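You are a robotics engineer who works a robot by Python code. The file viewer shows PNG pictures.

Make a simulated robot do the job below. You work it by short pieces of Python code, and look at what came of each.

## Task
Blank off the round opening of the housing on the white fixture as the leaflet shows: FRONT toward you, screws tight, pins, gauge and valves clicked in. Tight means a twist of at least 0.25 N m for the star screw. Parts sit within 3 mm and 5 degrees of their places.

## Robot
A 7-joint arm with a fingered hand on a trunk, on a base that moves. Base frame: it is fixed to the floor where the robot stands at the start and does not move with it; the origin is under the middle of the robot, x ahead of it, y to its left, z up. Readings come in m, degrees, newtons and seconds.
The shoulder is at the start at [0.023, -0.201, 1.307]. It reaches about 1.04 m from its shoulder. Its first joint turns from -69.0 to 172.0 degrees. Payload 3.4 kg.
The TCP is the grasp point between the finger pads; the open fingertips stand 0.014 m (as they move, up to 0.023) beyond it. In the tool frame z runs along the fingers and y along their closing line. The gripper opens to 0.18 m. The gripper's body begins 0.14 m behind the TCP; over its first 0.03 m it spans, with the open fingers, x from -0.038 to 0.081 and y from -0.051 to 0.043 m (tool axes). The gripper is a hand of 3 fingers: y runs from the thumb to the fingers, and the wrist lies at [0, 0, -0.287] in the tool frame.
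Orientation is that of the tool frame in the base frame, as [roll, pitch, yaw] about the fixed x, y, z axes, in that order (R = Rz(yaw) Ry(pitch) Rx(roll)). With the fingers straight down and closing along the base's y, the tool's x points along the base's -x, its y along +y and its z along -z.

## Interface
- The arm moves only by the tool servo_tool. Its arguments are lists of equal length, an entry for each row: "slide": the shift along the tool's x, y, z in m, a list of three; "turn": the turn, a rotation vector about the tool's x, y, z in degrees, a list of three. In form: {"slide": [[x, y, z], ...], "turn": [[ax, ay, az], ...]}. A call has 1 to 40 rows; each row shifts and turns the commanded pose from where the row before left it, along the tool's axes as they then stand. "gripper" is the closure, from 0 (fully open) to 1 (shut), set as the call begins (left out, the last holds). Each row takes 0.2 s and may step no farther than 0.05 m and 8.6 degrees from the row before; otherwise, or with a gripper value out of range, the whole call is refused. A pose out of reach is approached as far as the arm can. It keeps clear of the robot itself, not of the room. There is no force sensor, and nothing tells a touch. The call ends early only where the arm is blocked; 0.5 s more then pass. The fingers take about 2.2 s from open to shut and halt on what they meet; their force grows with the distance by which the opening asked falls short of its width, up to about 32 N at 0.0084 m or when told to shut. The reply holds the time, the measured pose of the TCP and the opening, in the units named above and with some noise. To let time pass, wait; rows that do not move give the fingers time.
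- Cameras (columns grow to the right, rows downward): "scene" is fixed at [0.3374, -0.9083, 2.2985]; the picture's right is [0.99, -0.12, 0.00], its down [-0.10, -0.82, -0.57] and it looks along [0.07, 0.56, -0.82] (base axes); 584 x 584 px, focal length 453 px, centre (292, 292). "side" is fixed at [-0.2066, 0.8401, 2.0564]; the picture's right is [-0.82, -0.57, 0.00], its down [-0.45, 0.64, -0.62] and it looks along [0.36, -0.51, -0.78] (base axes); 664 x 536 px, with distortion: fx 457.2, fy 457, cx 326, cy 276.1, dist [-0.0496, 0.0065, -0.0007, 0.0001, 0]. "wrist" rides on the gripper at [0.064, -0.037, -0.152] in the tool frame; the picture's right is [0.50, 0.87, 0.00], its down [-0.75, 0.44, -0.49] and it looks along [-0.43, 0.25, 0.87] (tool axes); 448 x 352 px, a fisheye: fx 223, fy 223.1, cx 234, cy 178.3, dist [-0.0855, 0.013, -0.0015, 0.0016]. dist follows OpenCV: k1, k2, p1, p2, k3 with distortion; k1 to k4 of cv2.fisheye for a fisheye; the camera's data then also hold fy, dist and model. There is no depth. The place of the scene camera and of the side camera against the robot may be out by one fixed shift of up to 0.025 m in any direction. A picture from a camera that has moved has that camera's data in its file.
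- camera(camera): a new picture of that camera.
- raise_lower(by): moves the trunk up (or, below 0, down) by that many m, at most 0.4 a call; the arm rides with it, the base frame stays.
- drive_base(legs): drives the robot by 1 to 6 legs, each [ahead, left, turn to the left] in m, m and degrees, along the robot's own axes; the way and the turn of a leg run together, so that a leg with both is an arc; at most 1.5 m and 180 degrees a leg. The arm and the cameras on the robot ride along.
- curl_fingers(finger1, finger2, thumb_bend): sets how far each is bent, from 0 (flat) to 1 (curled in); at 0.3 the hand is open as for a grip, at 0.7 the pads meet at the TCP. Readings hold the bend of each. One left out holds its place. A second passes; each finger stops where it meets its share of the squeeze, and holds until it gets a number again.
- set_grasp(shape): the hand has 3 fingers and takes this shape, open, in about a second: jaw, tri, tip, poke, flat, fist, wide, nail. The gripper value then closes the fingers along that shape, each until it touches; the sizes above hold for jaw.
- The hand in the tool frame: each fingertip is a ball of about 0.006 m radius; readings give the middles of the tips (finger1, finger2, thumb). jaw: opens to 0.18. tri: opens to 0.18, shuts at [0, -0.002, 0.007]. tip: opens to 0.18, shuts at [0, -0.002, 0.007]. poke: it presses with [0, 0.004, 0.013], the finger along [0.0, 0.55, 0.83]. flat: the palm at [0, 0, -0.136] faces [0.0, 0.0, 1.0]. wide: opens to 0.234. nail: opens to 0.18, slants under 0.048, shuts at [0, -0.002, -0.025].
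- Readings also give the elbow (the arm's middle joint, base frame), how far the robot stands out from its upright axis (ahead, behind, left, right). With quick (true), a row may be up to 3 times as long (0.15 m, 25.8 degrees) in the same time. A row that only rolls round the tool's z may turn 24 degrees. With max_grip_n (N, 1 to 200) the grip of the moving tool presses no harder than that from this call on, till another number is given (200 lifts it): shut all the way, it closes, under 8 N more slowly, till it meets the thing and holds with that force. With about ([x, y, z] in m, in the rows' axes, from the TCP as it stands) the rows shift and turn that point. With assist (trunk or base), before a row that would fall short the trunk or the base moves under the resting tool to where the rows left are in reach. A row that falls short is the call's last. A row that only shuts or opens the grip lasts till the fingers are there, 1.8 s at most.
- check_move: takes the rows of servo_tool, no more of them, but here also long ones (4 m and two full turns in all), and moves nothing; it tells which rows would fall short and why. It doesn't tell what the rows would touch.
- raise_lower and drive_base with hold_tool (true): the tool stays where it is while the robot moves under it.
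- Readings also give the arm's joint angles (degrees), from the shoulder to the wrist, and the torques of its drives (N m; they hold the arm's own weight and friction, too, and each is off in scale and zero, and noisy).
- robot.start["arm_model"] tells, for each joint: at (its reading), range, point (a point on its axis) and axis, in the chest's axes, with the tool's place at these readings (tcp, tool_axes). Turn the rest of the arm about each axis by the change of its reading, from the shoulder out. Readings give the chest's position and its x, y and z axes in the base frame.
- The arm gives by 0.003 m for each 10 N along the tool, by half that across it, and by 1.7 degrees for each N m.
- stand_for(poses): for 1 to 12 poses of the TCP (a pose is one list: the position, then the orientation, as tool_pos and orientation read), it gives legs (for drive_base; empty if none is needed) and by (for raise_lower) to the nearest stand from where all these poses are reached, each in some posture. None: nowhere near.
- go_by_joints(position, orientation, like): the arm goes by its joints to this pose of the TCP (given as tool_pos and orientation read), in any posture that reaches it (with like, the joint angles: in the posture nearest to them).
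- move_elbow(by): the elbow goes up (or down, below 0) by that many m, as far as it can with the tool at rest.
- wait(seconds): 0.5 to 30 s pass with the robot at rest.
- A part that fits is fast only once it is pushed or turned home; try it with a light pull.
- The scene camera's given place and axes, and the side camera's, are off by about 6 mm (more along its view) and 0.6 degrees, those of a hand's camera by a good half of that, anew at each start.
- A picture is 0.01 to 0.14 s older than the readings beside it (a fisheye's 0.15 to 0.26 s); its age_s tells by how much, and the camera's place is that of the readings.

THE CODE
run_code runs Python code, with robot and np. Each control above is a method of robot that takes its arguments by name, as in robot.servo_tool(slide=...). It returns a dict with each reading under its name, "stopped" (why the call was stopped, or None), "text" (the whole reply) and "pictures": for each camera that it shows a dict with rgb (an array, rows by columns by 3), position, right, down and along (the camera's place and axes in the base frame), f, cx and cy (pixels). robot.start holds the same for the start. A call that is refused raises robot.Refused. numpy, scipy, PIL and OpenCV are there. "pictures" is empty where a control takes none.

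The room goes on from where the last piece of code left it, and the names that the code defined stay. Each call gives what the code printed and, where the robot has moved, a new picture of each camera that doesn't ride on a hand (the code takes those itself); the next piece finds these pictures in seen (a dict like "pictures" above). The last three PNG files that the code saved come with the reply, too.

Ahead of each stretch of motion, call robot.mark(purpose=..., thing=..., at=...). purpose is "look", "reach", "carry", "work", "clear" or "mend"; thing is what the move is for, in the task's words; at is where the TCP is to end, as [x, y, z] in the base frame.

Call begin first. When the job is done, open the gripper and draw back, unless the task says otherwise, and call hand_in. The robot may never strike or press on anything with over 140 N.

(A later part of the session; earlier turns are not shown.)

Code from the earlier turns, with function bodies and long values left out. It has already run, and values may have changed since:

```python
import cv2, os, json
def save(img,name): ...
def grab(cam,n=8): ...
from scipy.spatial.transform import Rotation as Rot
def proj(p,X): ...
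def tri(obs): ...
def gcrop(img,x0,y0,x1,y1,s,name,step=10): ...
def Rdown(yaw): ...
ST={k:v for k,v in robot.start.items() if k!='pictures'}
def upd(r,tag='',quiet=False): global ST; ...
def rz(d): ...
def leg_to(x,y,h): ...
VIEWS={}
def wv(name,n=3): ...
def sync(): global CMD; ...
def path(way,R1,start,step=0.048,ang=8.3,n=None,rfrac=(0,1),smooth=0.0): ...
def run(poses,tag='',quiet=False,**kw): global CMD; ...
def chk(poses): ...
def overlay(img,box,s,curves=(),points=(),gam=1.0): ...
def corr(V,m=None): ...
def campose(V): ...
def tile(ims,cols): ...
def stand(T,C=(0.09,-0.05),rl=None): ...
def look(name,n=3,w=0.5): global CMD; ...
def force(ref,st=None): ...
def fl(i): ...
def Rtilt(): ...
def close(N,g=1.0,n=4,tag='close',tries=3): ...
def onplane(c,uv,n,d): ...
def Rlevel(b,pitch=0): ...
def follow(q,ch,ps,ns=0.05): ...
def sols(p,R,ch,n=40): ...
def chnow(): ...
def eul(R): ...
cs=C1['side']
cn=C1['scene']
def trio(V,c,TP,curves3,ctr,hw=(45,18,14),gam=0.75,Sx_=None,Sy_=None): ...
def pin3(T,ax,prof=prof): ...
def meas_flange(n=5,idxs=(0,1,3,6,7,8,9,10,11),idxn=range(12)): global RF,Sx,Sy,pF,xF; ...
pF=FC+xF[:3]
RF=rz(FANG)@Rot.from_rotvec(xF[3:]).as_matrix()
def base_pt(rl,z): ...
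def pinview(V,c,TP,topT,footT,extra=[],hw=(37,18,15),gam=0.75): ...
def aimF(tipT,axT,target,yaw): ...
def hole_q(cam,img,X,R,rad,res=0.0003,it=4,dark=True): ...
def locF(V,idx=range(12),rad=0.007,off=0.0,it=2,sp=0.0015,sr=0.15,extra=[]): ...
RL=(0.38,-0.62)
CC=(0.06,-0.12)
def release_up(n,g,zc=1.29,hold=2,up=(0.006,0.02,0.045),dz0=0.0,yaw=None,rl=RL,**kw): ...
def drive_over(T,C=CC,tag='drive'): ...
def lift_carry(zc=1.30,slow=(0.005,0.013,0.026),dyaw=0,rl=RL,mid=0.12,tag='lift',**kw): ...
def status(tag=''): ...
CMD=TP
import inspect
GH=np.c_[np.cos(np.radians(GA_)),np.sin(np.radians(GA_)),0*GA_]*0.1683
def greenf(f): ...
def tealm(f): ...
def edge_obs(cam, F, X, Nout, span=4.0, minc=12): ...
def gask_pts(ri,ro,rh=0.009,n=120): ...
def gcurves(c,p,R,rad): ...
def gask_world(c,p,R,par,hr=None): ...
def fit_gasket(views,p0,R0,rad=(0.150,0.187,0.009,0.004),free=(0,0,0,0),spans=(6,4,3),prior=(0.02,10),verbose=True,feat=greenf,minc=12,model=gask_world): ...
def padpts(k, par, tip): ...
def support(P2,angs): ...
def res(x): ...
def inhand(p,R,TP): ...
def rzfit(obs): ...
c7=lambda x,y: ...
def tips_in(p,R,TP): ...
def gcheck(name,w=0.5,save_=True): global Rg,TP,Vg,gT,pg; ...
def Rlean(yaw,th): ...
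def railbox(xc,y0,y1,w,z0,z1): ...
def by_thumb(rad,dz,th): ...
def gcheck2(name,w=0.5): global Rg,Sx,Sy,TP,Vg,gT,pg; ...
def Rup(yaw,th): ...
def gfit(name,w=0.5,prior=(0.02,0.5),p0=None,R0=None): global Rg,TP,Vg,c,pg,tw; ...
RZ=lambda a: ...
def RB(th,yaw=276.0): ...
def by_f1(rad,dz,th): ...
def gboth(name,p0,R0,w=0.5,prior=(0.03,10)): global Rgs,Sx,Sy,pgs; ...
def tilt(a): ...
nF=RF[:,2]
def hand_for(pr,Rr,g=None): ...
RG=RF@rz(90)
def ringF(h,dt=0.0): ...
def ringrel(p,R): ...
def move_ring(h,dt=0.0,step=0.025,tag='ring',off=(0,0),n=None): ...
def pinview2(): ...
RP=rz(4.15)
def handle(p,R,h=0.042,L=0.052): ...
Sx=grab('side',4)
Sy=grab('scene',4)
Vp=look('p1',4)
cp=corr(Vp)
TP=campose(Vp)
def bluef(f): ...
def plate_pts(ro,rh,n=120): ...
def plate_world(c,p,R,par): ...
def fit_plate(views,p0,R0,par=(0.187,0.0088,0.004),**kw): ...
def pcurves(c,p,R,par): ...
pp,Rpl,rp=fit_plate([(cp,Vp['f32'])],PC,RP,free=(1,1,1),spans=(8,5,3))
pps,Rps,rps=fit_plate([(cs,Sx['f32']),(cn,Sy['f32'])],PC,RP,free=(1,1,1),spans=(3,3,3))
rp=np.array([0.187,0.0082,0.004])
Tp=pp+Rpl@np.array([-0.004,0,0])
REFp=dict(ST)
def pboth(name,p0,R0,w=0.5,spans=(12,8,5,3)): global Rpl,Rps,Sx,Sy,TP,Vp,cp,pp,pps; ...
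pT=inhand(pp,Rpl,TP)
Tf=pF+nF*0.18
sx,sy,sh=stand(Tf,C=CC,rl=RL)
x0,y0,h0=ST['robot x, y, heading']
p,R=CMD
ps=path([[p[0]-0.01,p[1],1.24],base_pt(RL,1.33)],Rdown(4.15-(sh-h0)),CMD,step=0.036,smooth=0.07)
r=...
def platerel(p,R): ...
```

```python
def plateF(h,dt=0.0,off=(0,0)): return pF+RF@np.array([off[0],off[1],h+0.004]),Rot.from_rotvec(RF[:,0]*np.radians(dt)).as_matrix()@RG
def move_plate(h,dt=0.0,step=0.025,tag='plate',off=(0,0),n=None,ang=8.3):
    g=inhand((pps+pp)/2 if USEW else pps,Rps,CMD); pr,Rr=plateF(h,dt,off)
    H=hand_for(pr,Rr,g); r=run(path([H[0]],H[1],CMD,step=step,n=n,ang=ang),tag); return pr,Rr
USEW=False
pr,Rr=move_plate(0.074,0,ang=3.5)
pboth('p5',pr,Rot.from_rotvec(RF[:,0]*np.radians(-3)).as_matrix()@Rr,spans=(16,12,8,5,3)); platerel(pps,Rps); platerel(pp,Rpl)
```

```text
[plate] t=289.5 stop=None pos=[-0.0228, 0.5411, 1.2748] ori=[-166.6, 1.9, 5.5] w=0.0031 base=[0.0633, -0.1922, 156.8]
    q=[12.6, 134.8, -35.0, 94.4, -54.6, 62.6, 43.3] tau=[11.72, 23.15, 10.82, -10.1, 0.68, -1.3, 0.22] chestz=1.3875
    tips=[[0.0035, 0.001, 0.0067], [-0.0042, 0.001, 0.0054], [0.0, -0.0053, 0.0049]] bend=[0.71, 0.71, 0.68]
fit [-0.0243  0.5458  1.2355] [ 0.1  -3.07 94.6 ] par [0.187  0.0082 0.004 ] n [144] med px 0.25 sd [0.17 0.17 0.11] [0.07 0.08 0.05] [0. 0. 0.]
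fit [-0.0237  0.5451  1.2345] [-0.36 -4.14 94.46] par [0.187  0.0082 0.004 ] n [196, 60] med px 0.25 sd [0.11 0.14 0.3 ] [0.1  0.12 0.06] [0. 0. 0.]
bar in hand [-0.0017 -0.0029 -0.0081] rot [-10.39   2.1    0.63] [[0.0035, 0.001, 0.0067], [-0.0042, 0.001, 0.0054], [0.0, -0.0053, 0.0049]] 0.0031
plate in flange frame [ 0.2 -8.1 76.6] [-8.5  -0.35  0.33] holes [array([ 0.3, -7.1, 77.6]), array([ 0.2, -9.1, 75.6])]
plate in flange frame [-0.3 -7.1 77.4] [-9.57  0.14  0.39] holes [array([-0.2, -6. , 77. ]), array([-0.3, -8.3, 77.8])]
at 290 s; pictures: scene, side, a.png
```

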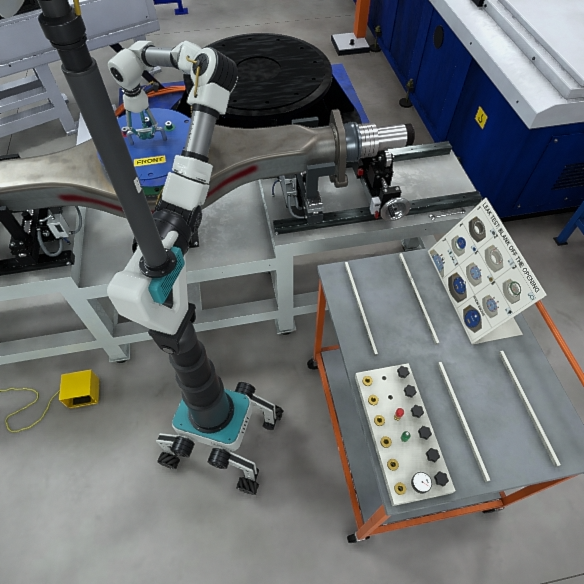

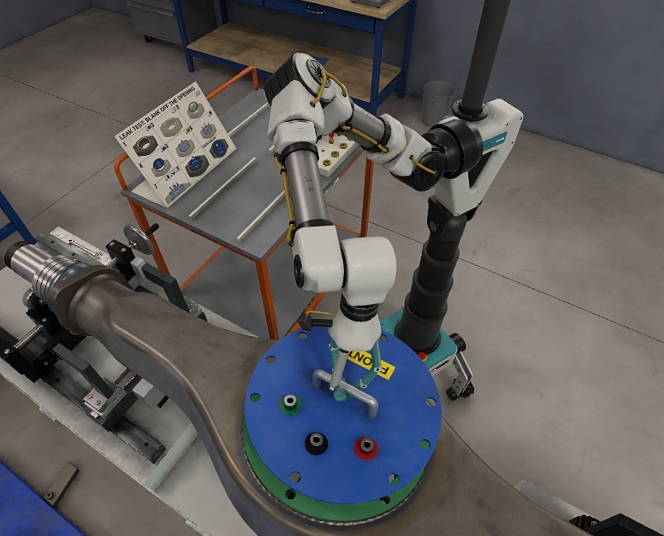

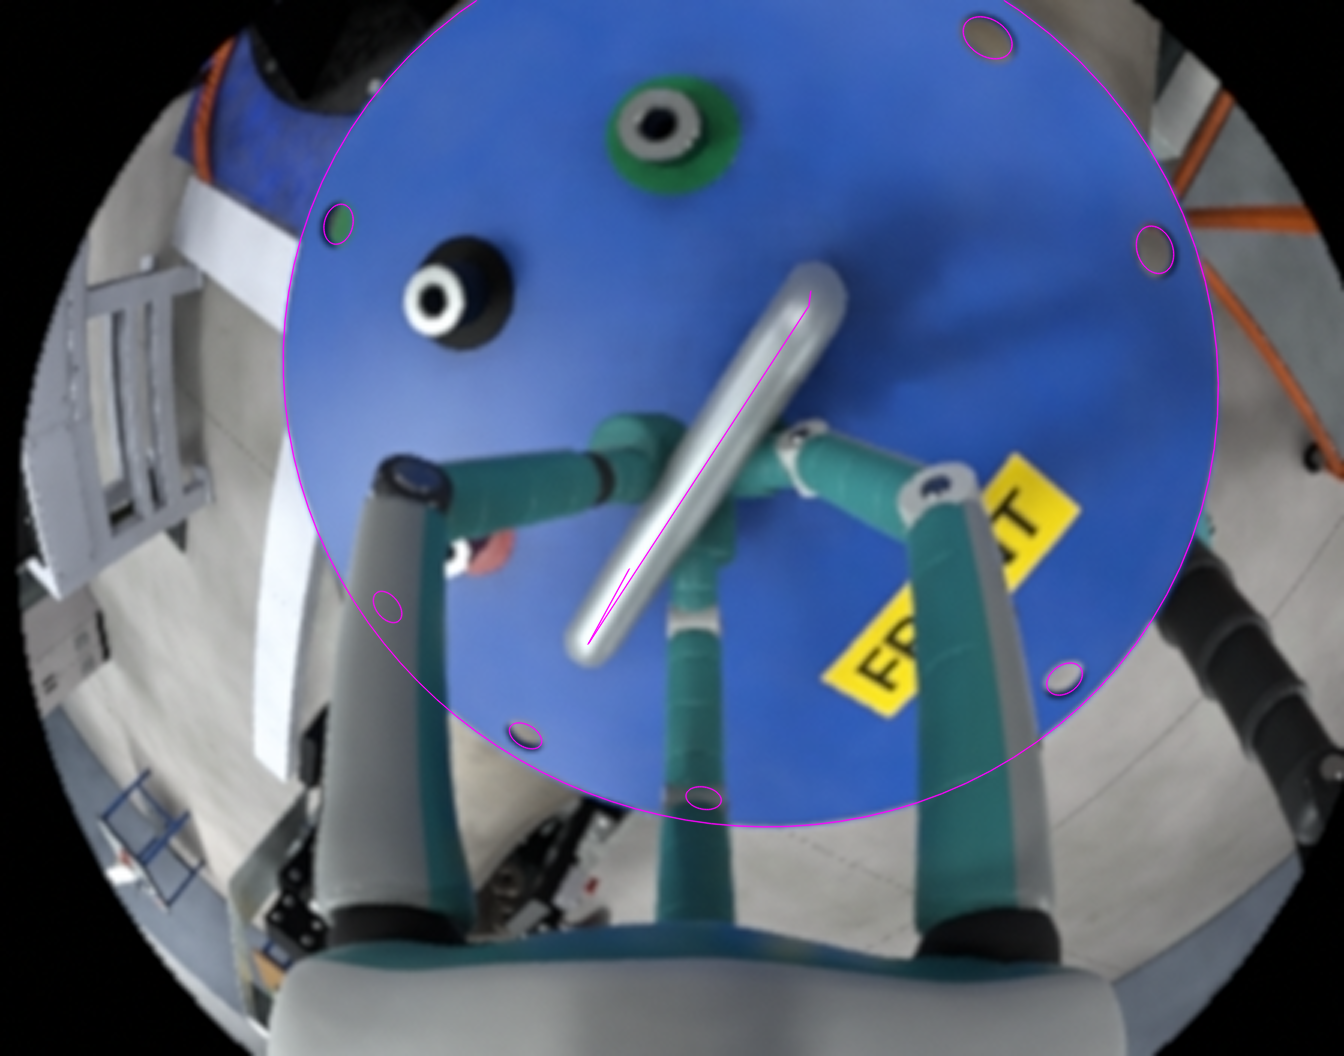

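```python
REFq=dict(ST)
cur=((pp+pps)/2-pF)@RF; p,R=CMD
R1=Rot.from_rotvec(nF*np.radians(-0.35)).as_matrix()@R
def hp(dx,dy,h): return (p+RF@np.array([dx-cur[0],dy-cur[1],h-cur[2]]),R1)
ps=[hp(0,cur[1]*0.7,0.075),hp(0,cur[1]*0.3,0.072),hp(0,0,0.068),hp(0,0,0.064),hp(0,0,0.060),hp(0,0,0.056),hp(0,0,0.052),hp(0,0,0.048)]
r=run(ps,'onto pins')
pboth('p6',pF+nF*0.048,Rpl); platerel(pps,Rps); platerel(pp,Rpl); print(RF.T@force(REFq)[:3])
```

```text
[onto pins] t=292.0 stop=None pos=[-0.0227, 0.5546, 1.2494] ori=[-166.5, 1.8, 5.1] w=0.0031 base=[0.0632, -0.1922, 156.8]
    q=[10.7, 132.6, -35.6, 93.4, -55.9, 60.3, 43.9] tau=[11.32, 23.59, 10.8, -9.26, 0.7, -1.12, 0.28] chestz=1.3875
    tips=[[0.0035, 0.001, 0.0067], [-0.0042, 0.001, 0.0054], [0.0, -0.0053, 0.0049]] bend=[0.71, 0.71, 0.68]
fit [-0.0235  0.5596  1.2085] [ 0.17 -4.62 94.36] par [0.187  0.0082 0.004 ] n [143] med px 0.22 sd [0.17 0.22 0.11] [0.08 0.08 0.05] [0. 0. 0.]
fit [-0.0242  0.5583  1.2074] [-0.29 -4.81 94.16] par [0.187  0.0082 0.004 ] n [193, 48] med px 0.19 sd [0.11 0.12 0.3 ] [0.09 0.12 0.06] [0. 0. 0.]
bar in hand [-0.0015 -0.0025 -0.0084] rot [-8.97  1.71  0.49] [[0.0035, 0.001, 0.0067], [-0.0042, 0.001, 0.0054], [0.0, -0.0053, 0.0049]] 0.0031
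plate in flange frame [ 0.8 -1.1 47.3] [-7.83 -0.34  0.02] holes [array([ 0.8, -1. , 48.3]), array([ 0.7, -1.1, 46.3])]
plate in flange frame [ 1.5  0.4 48.1] [-8.02  0.15  0.15] holes [array([ 1.6,  0.8, 47.7]), array([ 1.5, -0. , 48.6])]
[-0.9295  1.0494 -1.6812]
at 293 s; pictures: scene, side, a.png
```

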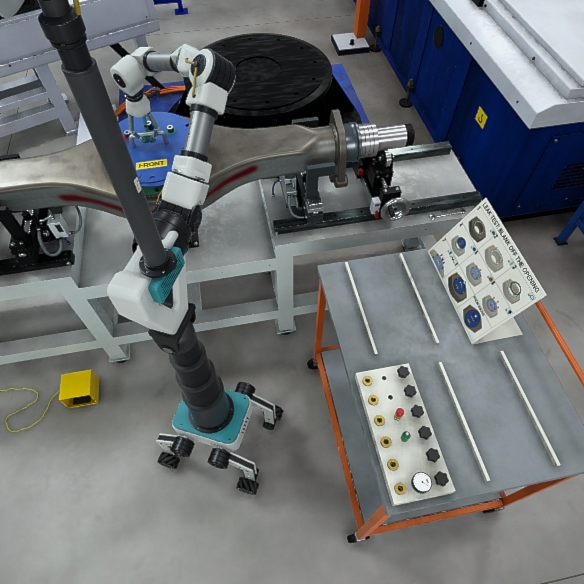

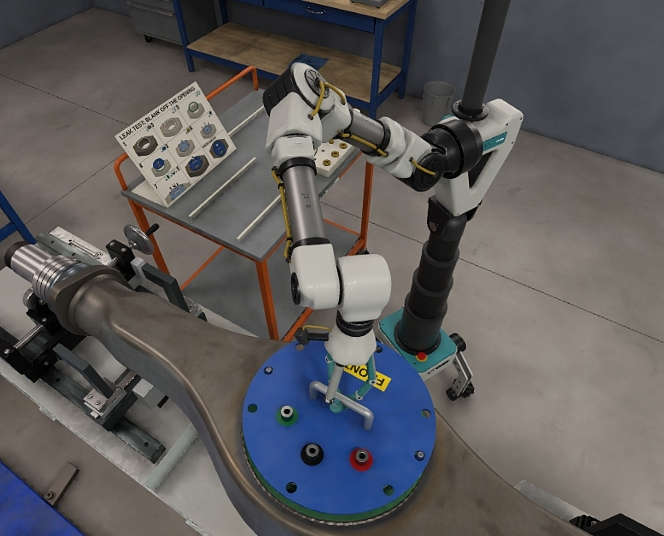

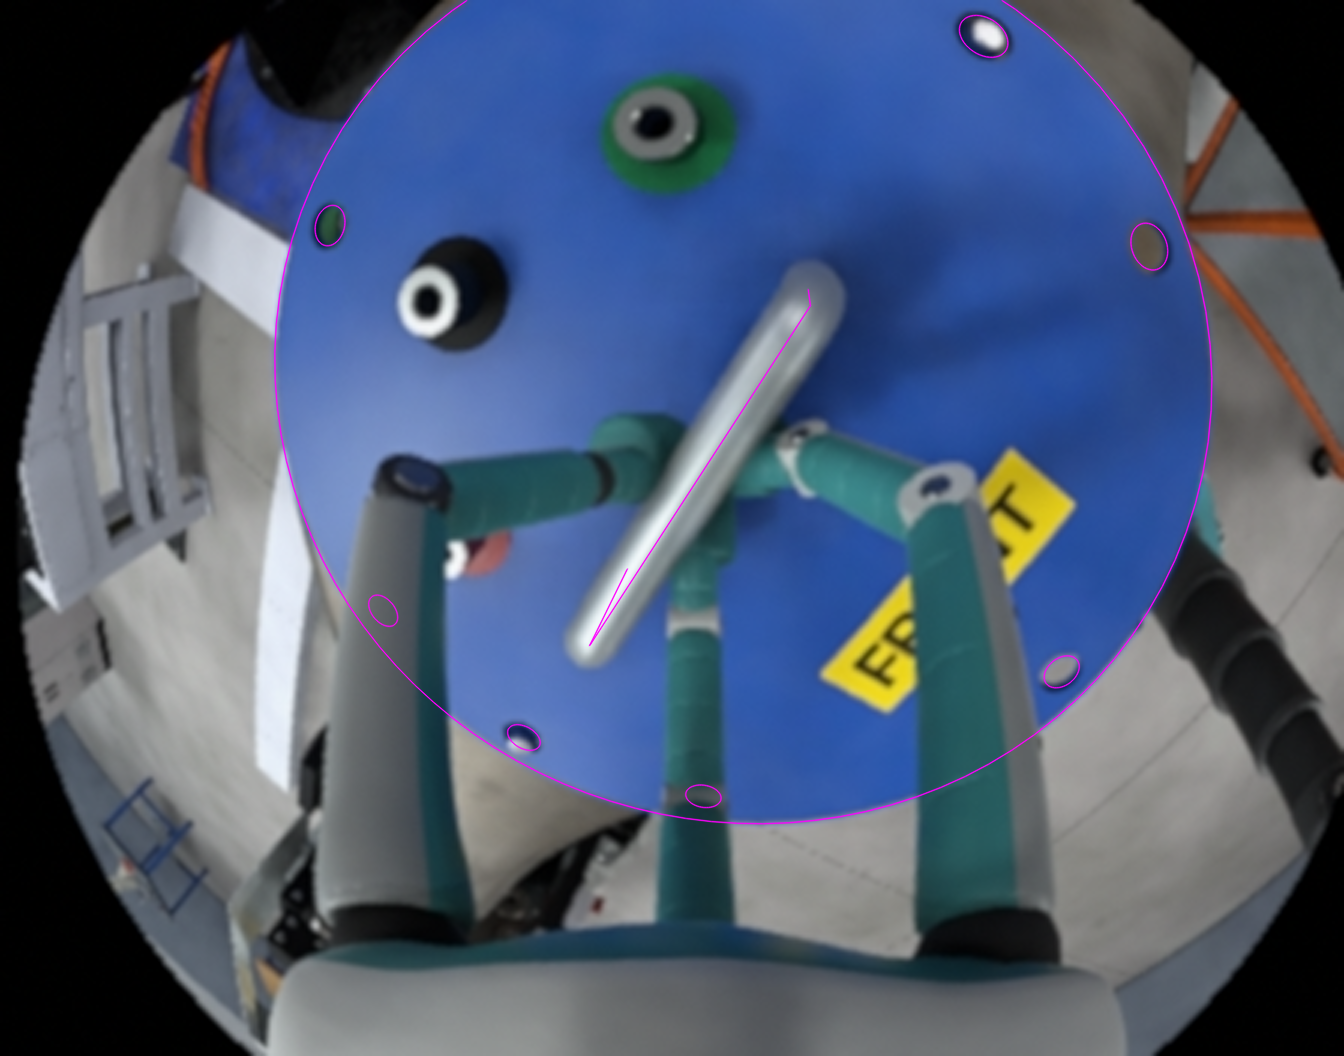

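```python
cur=((pp+pps)/2-pF)@RF; p,R=CMD; R1=R
def dyh(h): return -0.0067*np.clip((0.033-h)/0.026,0,1)
ps=[hp(0,dyh(h),h) for h in (0.044,0.039,0.034,0.029,0.024,0.019,0.014)]
r=run(ps,'down pins'); print(RF.T@force(REFq)[:3])
pboth('p7',*plateF(0.010,-2)); platerel(pps,Rps); platerel(pp,Rpl); print(RF.T@force(REFq)[:3])
```

```text
[down pins] t=294.4 stop=None pos=[-0.0226, 0.5581, 1.2161] ori=[-166.3, 1.9, 5.0] w=0.0029 base=[0.0633, -0.1922, 156.8]
    q=[9.2, 130.6, -36.9, 94.5, -58.1, 56.5, 45.5] tau=[12.19, 24.68, 10.05, -8.61, 0.68, -0.72, 0.22] chestz=1.3875
    tips=[[0.002, 0.0028, 0.0078], [-0.0031, 0.0021, 0.0057], [0.0001, -0.0042, 0.004]] bend=[0.71, 0.71, 0.69]
[-1.8355  1.7351 -1.5386]
fit [-0.0239  0.5678  1.1755] [  0.24 -10.74  94.34] par [0.187  0.0082 0.004 ] n [128] med px 0.21 sd [0.19 0.26 0.11] [0.1  0.08 0.05] [0. 0. 0.]
fit [-0.025   0.5663  1.174 ] [  0.3  -10.93  94.11] par [0.187  0.0082 0.004 ] n [182, 53] med px 0.24 sd [0.12 0.13 0.29] [0.08 0.12 0.06] [0. 0. 0.]
bar in hand [-0.0017 -0.0017 -0.0076] rot [-3.04  1.66  0.33] [[0.002, 0.0028, 0.0078], [-0.0031, 0.0021, 0.0057], [0.0001, -0.0042, 0.004]] 0.0023
plate in flange frame [ 0.5 -0.6 13. ] [-1.71  0.23 -0.08] holes [array([ 0.6, -0.8, 12.3]), array([ 0.5, -0.3, 13.6])]
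plate in flange frame [ 1.7  1.1 14.1] [-1.9   0.23  0.14] holes [array([ 1.8,  1.5, 13.4]), array([ 1.7,  0.7, 14.7])]
[-1.8665  2.0336 -2.0052]
at 295 s; pictures: scene, side, a.png
```

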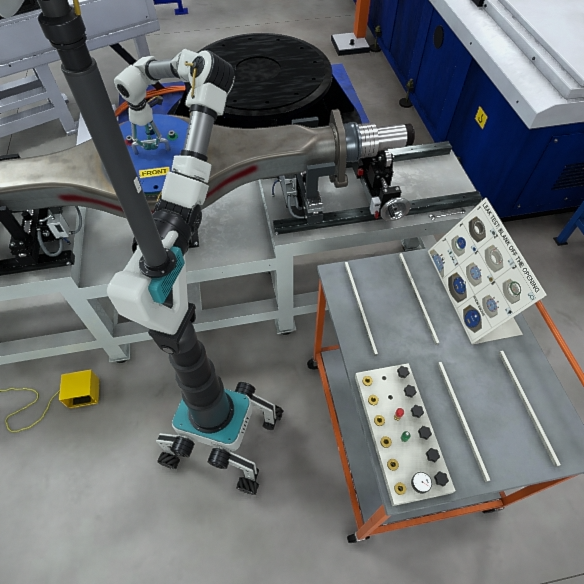

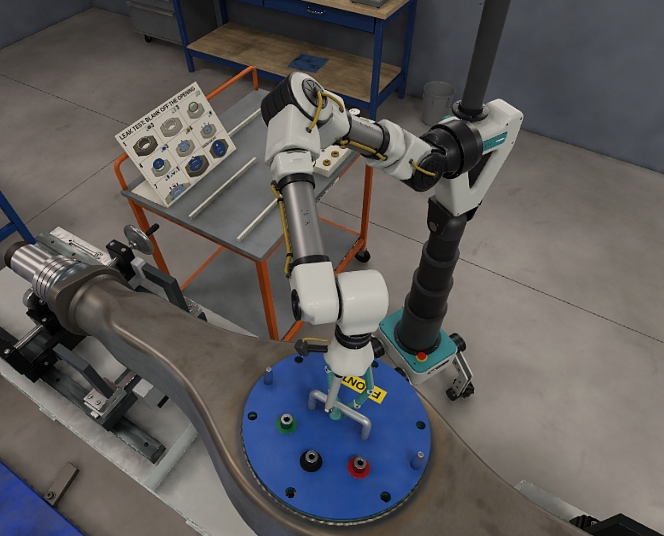

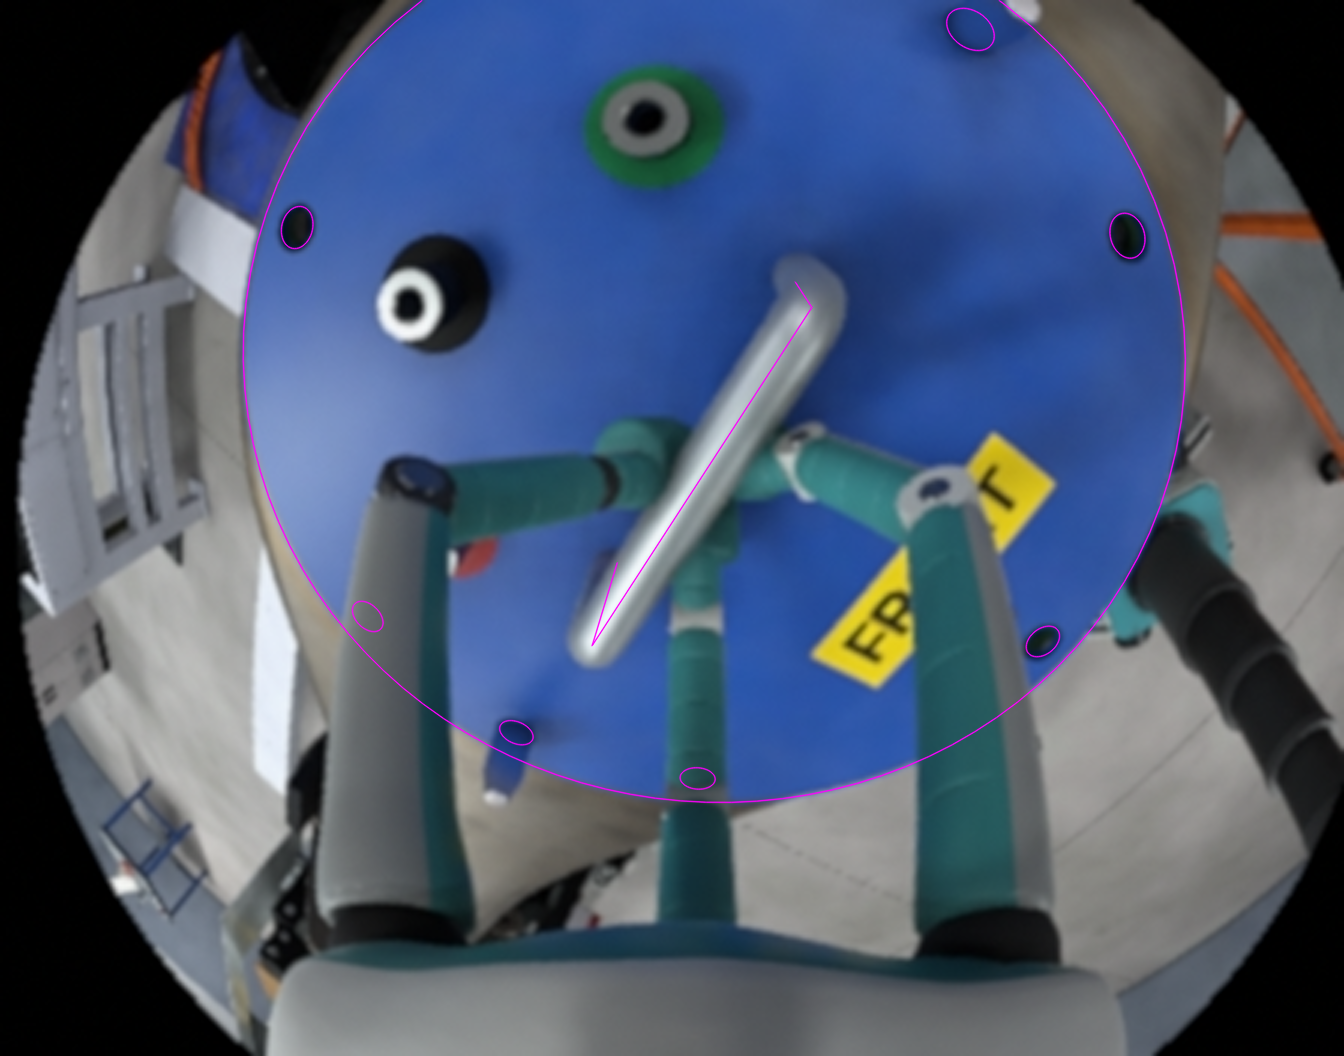

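```python
cur=((pp+pps)/2-pF)@RF; p,R=CMD; R1=R
ps=[hp(0,-0.0012,0.0095),hp(0,-0.002,0.006),hp(0,-0.002,0.003),hp(0,-0.002,0.000)]
r=run(ps,'seat'); print(RF.T@force(REFq)[:3])
robot.mark(purpose="clear",thing="blue plate",at=[float(v) for v in pF+nF*0.12])
r=run([CMD]*2,'open',gripper=0.70,max_grip_n=200)
pboth('p8',*plateF(0.003)); platerel(pps,Rps); platerel(pp,Rpl); print(RF.T@force(REFq)[:3])
```

```text
[seat] t=296.1 stop=None pos=[-0.0239, 0.5584, 1.209] ori=[-166.2, 2.2, 5.0] w=0.0015 base=[0.0632, -0.1922, 156.8]
    q=[8.6, 129.9, -36.9, 94.4, -58.4, 55.6, 45.8] tau=[7.53, 17.75, 6.95, -4.2, 1.01, -0.03, 0.16] chestz=1.3866
    tips=[[0.0019, 0.0011, 0.0073], [-0.0012, 0.0012, 0.006], [0.0003, -0.0029, 0.004]] bend=[0.71, 0.71, 0.75]
[ 0.2739  6.5062 11.2391]
[open] t=298.0 stop=None pos=[-0.0255, 0.5577, 1.2023] ori=[-166.5, 2.1, 5.0] w=0.0529 base=[0.0633, -0.1922, 156.8]
    q=[7.9, 128.9, -36.9, 93.7, -58.6, 55.4, 45.5] tau=[5.79, 17.02, 5.46, -4.52, 0.29, -0.03, 0.17] chestz=1.3868
    tips=[[0.0288, 0.017, 0.0073], [-0.0293, 0.017, 0.0069], [0.0005, -0.033, 0.0079]] bend=[0.58, 0.58, 0.58]
fit [-0.026   0.5678  1.169 ] [  0.2  -12.69  94.28] par [0.187  0.0082 0.004 ] n [112] med px 0.18 sd [0.26 0.31 0.13] [0.12 0.09 0.07] [0. 0. 0.]
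fit [-0.0257  0.5669  1.1693] [ -0.02 -12.53  94.12] par [0.187  0.0082 0.004 ] n [176, 51] med px 0.23 sd [0.12 0.12 0.29] [0.08 0.11 0.06] [0. 0. 0.]
bar in hand [-0.0005 -0.0015 -0.0159] rot [-0.81  1.98  0.23] [[0.0288, 0.017, 0.0073], [-0.0293, 0.017, 0.0069], [0.0005, -0.033, 0.0079]] 0.0529
plate in flange frame [-0.1 -0.9  8.2] [-0.11 -0.09 -0.06] holes [array([-0. , -1.1,  8.5]), array([-0.1, -0.7,  8. ])]
plate in flange frame [-0.3 -0.1  7.7] [0.05 0.17 0.1 ] holes [array([-0.2,  0.2,  7.2]), array([-0.3, -0.4,  8.2])]
[-0.974   4.9748 14.5328]
at 299 s; pictures: scene, side, a.png
```

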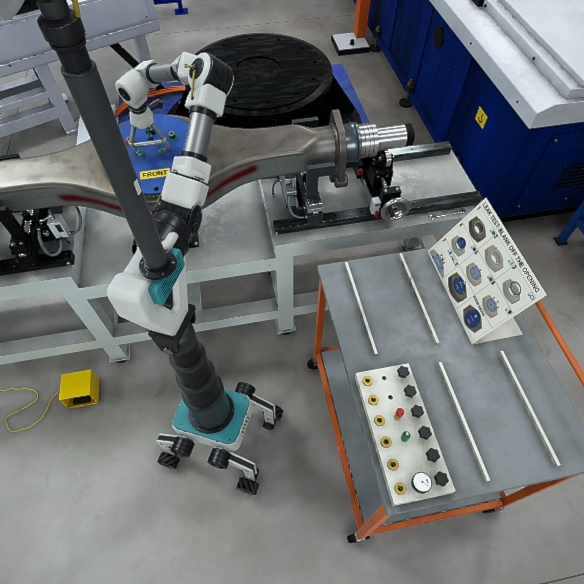

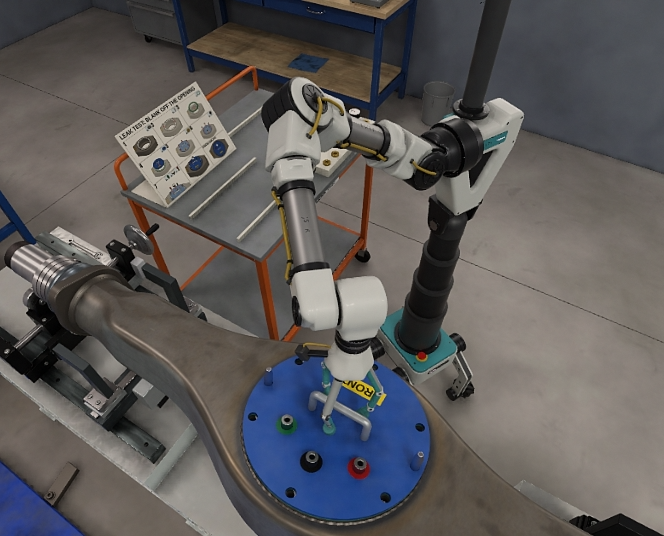

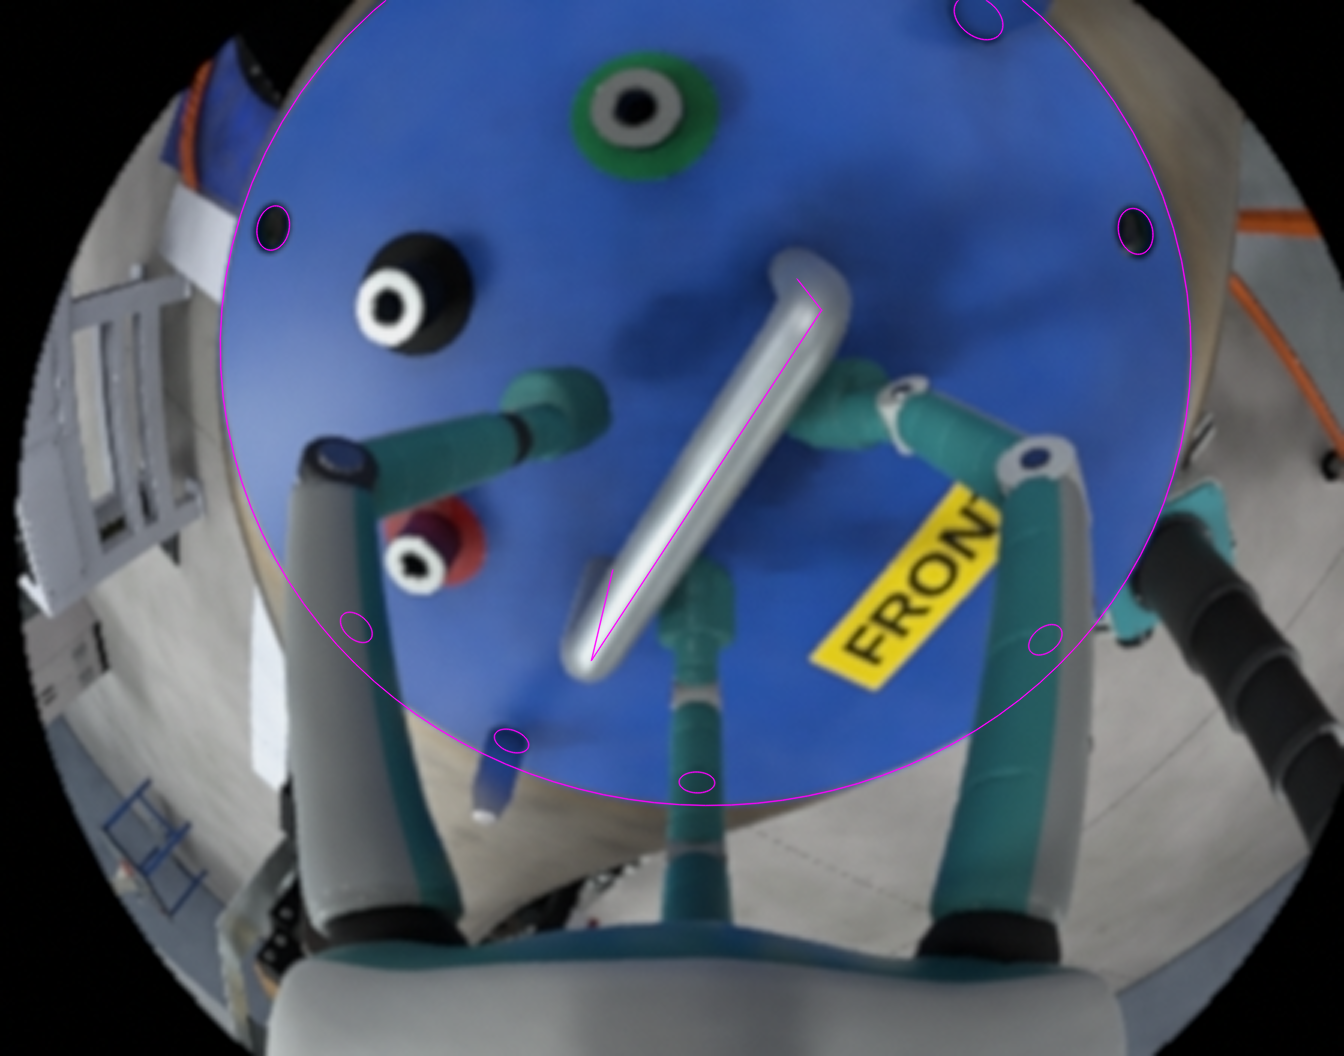

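```python
PP=pF+RF@np.array([-0.0002,-0.0005,0.0080]); RPL=RG.copy()
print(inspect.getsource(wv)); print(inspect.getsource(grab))
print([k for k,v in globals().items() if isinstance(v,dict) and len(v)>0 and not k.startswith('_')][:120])
```

```text
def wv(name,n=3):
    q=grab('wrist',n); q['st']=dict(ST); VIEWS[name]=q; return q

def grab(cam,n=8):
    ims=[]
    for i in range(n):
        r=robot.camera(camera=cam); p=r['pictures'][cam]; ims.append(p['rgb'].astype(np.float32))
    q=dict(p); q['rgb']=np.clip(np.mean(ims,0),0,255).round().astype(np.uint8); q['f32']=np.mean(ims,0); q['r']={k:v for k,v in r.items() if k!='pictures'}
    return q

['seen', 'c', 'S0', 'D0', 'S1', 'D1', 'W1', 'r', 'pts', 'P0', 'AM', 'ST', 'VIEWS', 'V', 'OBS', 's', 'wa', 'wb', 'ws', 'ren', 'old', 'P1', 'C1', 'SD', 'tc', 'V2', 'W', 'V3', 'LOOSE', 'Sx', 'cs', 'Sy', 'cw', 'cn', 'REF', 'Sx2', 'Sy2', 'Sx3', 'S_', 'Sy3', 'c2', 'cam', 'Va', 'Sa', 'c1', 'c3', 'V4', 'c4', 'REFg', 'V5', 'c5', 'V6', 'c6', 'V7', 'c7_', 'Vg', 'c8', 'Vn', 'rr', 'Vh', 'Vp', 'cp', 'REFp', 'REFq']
at 299 s; pictures: none, as the robot has not moved
```

```python
print(list(VIEWS.keys()))
Sx=grab('side',8); Sy=grab('scene',8)
A=gcrop(Sx['rgb'],105,72,245,212,6,'a.png'); B=gcrop(Sy['rgb'],420,190,556,350,6,'b.png')
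```

```text
['start', 'pin0_a', 'pin0_b', 'pin0_c2', 'pin0_g', 'pin0_up', 'f0_a', 'f0_b', 'tmp', 'f0_c', 'floor_a', 'floor_b', 'floor_c', 'floor_d', 'floor_e', 'lvl_a', 'lvl_b', 'lvl_c', 'lvl_d', 'pin0_r', 'pin0_g2', 'f0_d', 'f0_e', 'pin1_a', 'pin1_g', 'f6_a', 'g1', 'g2', 'g3', 'g4', 'g5', 'g6', 'g7', 'g8', 'g9', 'g10', 'g11', 'g12', 'g13', 'g14', 'g15', 'g16', 'g17', 'g18', 'g19', 'g20', 'g21', 'g22', 'g23', 'g24', 'g25', 'g26', 'g27', 'g28', 'g29', 'g30', 'g31', 'g32', 'g33', 'g34', 'g35', 'g36', 'g37', 'p0', 'p1', 'p2', 'p3', 'p4', 'p5', 'p6', 'p7', 'p8']
at 299 s; pictures: a.png, b.png
```

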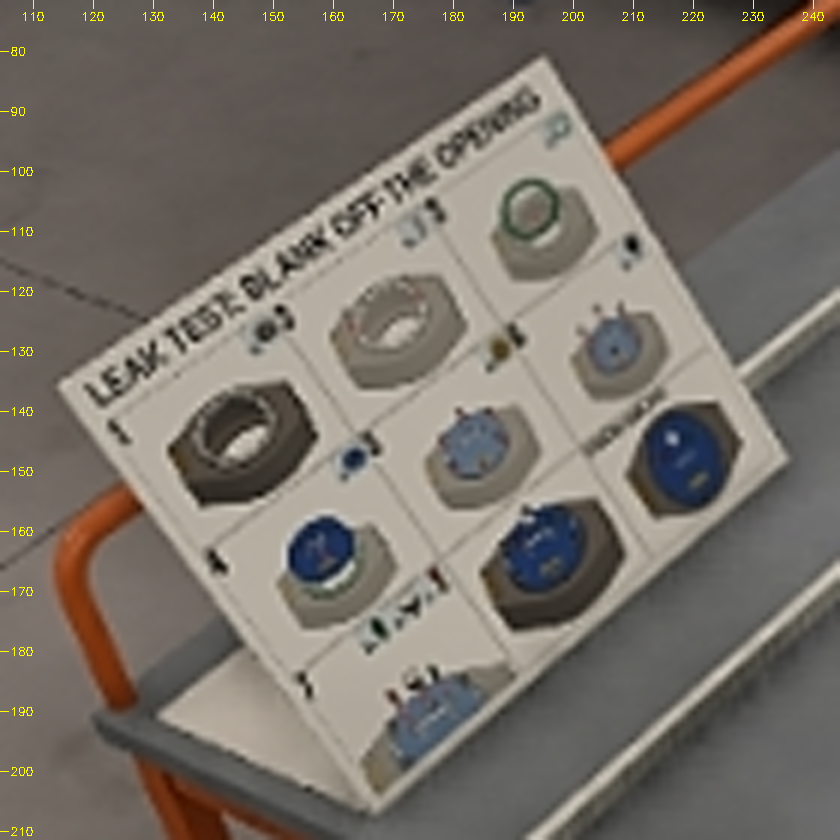

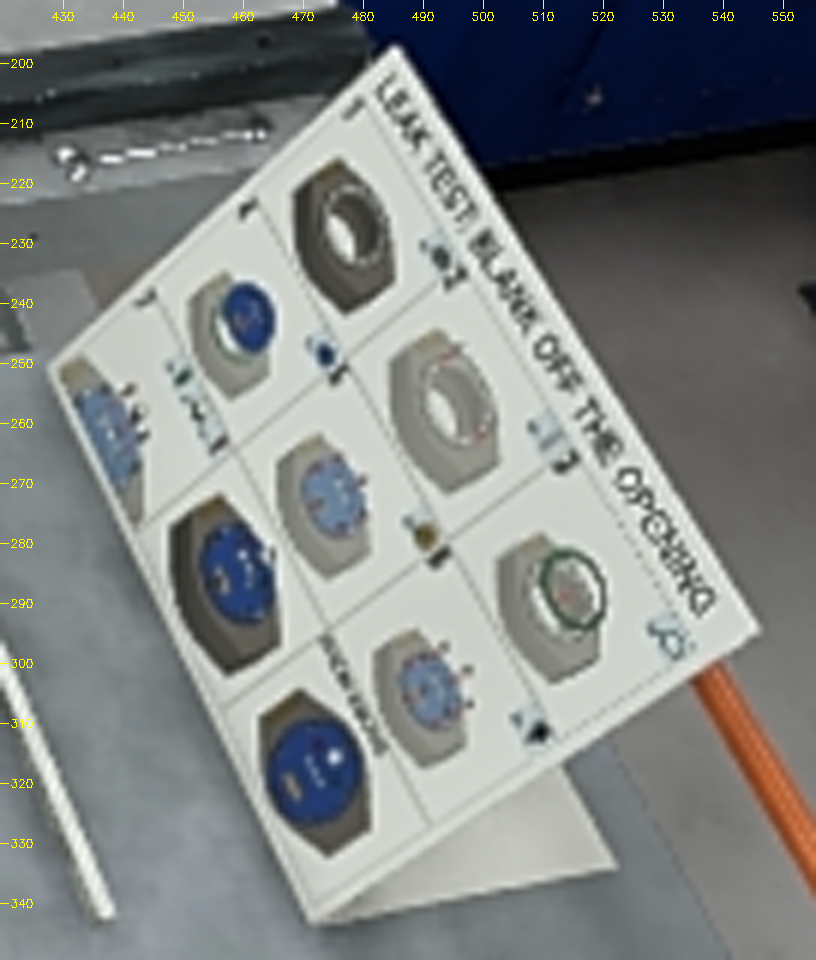

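```python
sA=lambda x,y:(105+x/6-0.42,72+y/6-0.42); sB=lambda x,y:(420+x/6-0.42,190+y/6-0.42)
LC=[tri([(cs,sA(*a_)),(cn,sB(*b_))]) for a_,b_ in (((57,384),(396,43)),((546,55),(763,631)),((791,460),(312,925)),((372,815),(47,370)))]
print([(x.round(3),e.round(4)) for x,e in LC]); LC=np.array([x for x,e in LC])
def leaf(cam,img,W=900,H=780):
    u,v=np.meshgrid(np.linspace(0,1,W),np.linspace(0,1,H)); u=u.ravel()[:,None]; v=v.ravel()[:,None]
    X=LC[0]*(1-u)*(1-v)+LC[1]*u*(1-v)+LC[2]*u*v+LC[3]*(1-u)*v
    uv=proj(cam,X).reshape(H,W,2).astype(np.float32); return cv2.remap(img,uv[...,0],uv[...,1],cv2.INTER_CUBIC)
ims=[leaf(corr(VIEWS[k]),VIEWS[k]['rgb'],450,390) for k in ('start','pin0_a','g1','g13','g15','g16','p0','p1','pin1_a','lvl_a','lvl_b','pin0_up')]
save(tile(ims,4),'a.png')
save(tile([leaf(cs,Sx['rgb'],750,650),leaf(cn,Sy['rgb'],750,650)],2),'b.png')
```

```text
[(array([1.152, 0.182, 1.166]), array([0.0008, 0.0008])), (array([ 1.188, -0.239,  1.164]), array([0.001, 0.001])), (array([ 1.038, -0.25 ,  0.903]), array([0.0013, 0.0013])), (array([1.005, 0.17 , 0.902]), array([0.0005, 0.0005]))]
at 299 s; pictures: a.png, b.png
```

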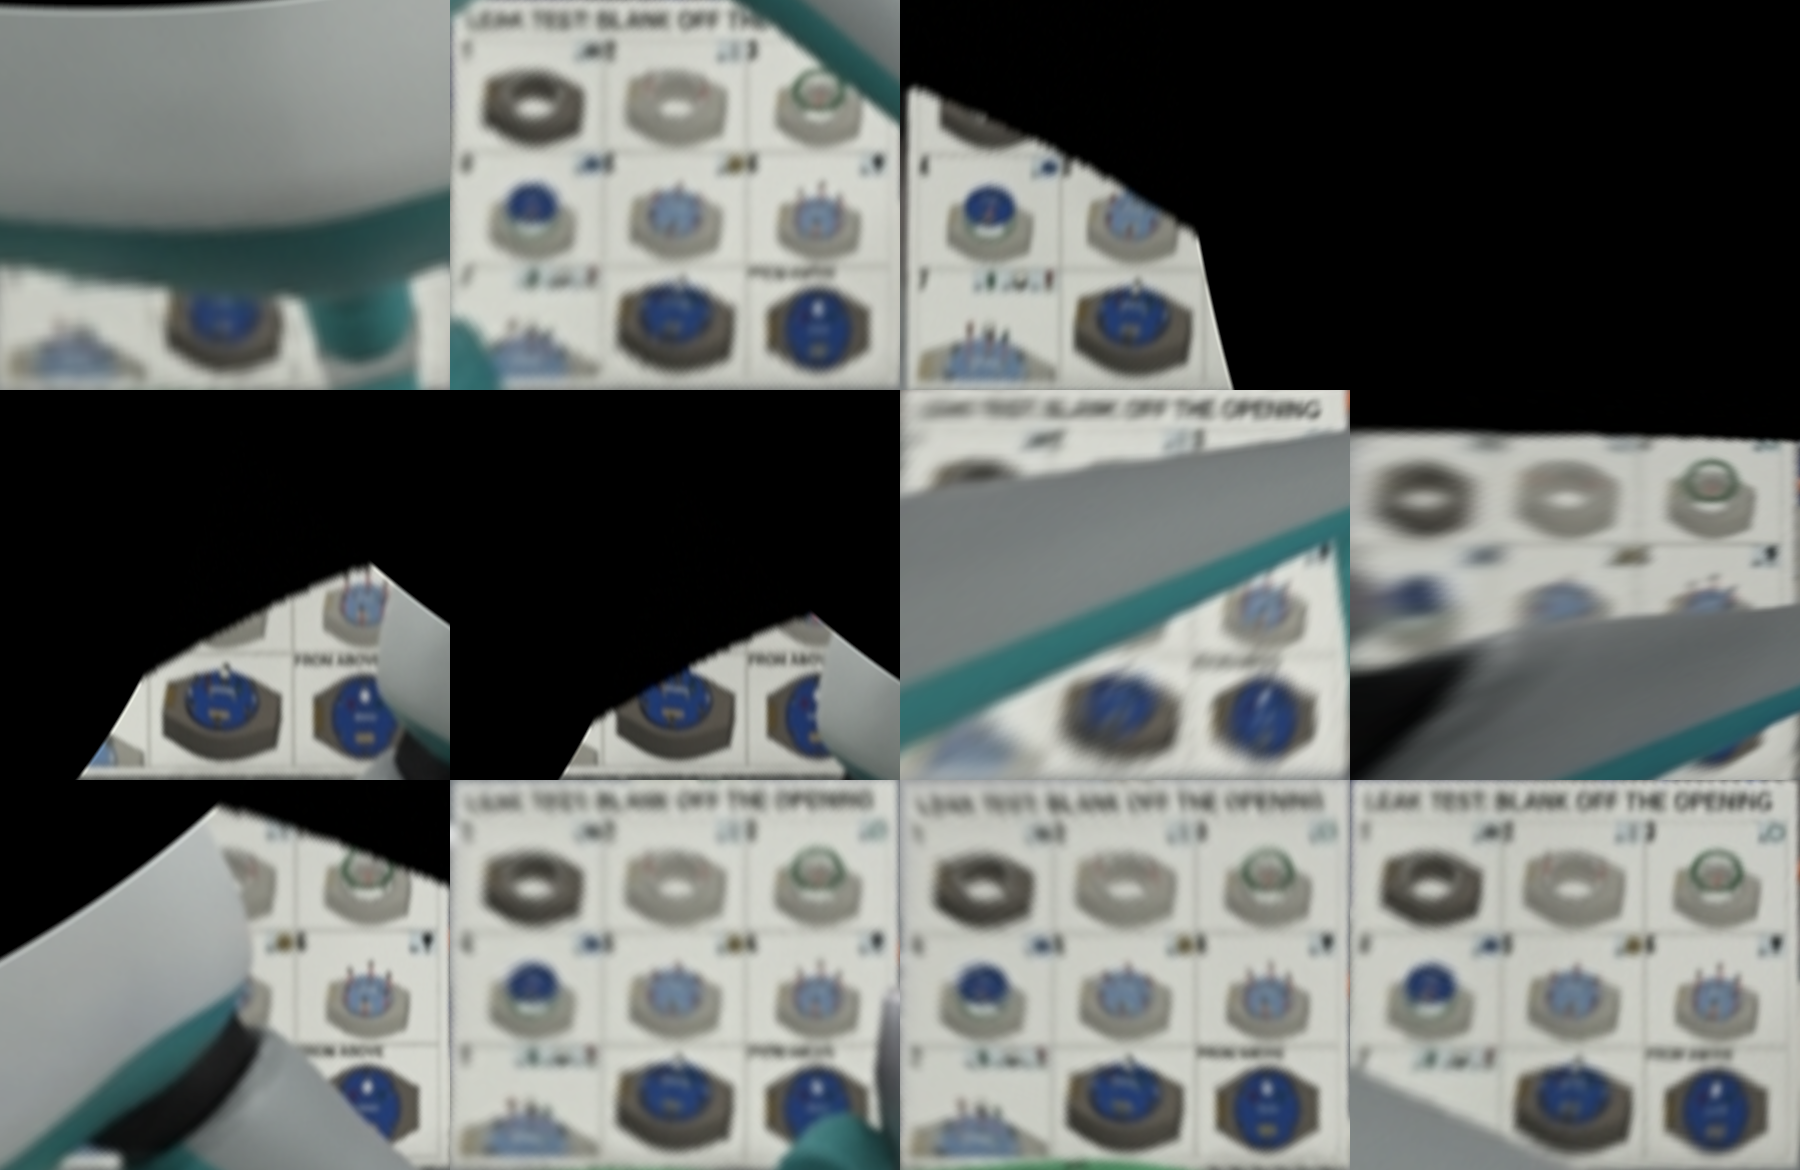

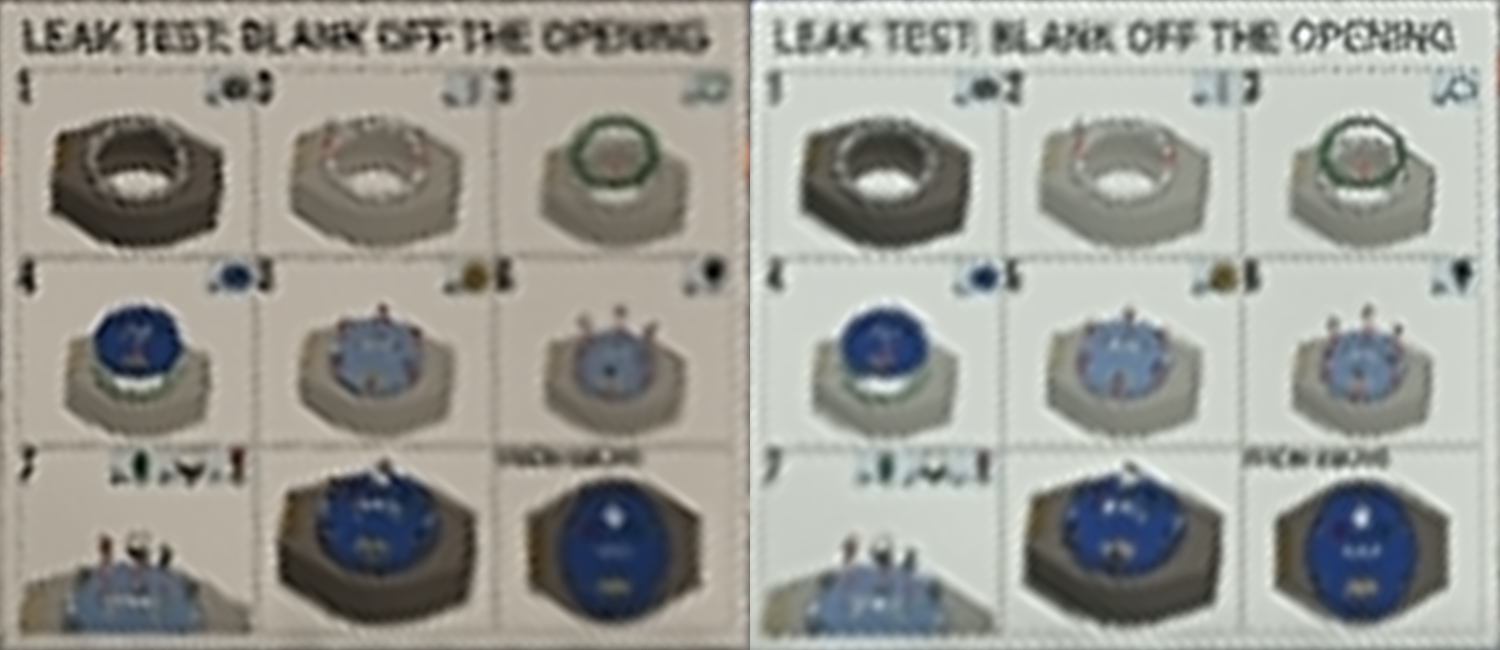

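```python
import inspect
Sx=grab('side',6); Sy=grab('scene',6)
save(cv2.resize(Sx['rgb'],None,fx=1.6,fy=1.6,interpolation=cv2.INTER_CUBIC),'a.png')
save(cv2.resize(Sy['rgb'],None,fx=1.8,fy=1.8,interpolation=cv2.INTER_CUBIC),'b.png')
print(list(VIEWS.keys()))
```

```text
['start', 'pin0_a', 'pin0_b', 'pin0_c2', 'pin0_g', 'pin0_up', 'f0_a', 'f0_b', 'tmp', 'f0_c', 'floor_a', 'floor_b', 'floor_c', 'floor_d', 'floor_e', 'lvl_a', 'lvl_b', 'lvl_c', 'lvl_d', 'pin0_r', 'pin0_g2', 'f0_d', 'f0_e', 'pin1_a', 'pin1_g', 'f6_a', 'g1', 'g2', 'g3', 'g4', 'g5', 'g6', 'g7', 'g8', 'g9', 'g10', 'g11', 'g12', 'g13', 'g14', 'g15', 'g16', 'g17', 'g18', 'g19', 'g20', 'g21', 'g22', 'g23', 'g24', 'g25', 'g26', 'g27', 'g28', 'g29', 'g30', 'g31', 'g32', 'g33', 'g34', 'g35', 'g36', 'g37', 'p0', 'p1', 'p2', 'p3', 'p4', 'p5', 'p6', 'p7', 'p8']
at 299 s; pictures: a.png, b.png
```

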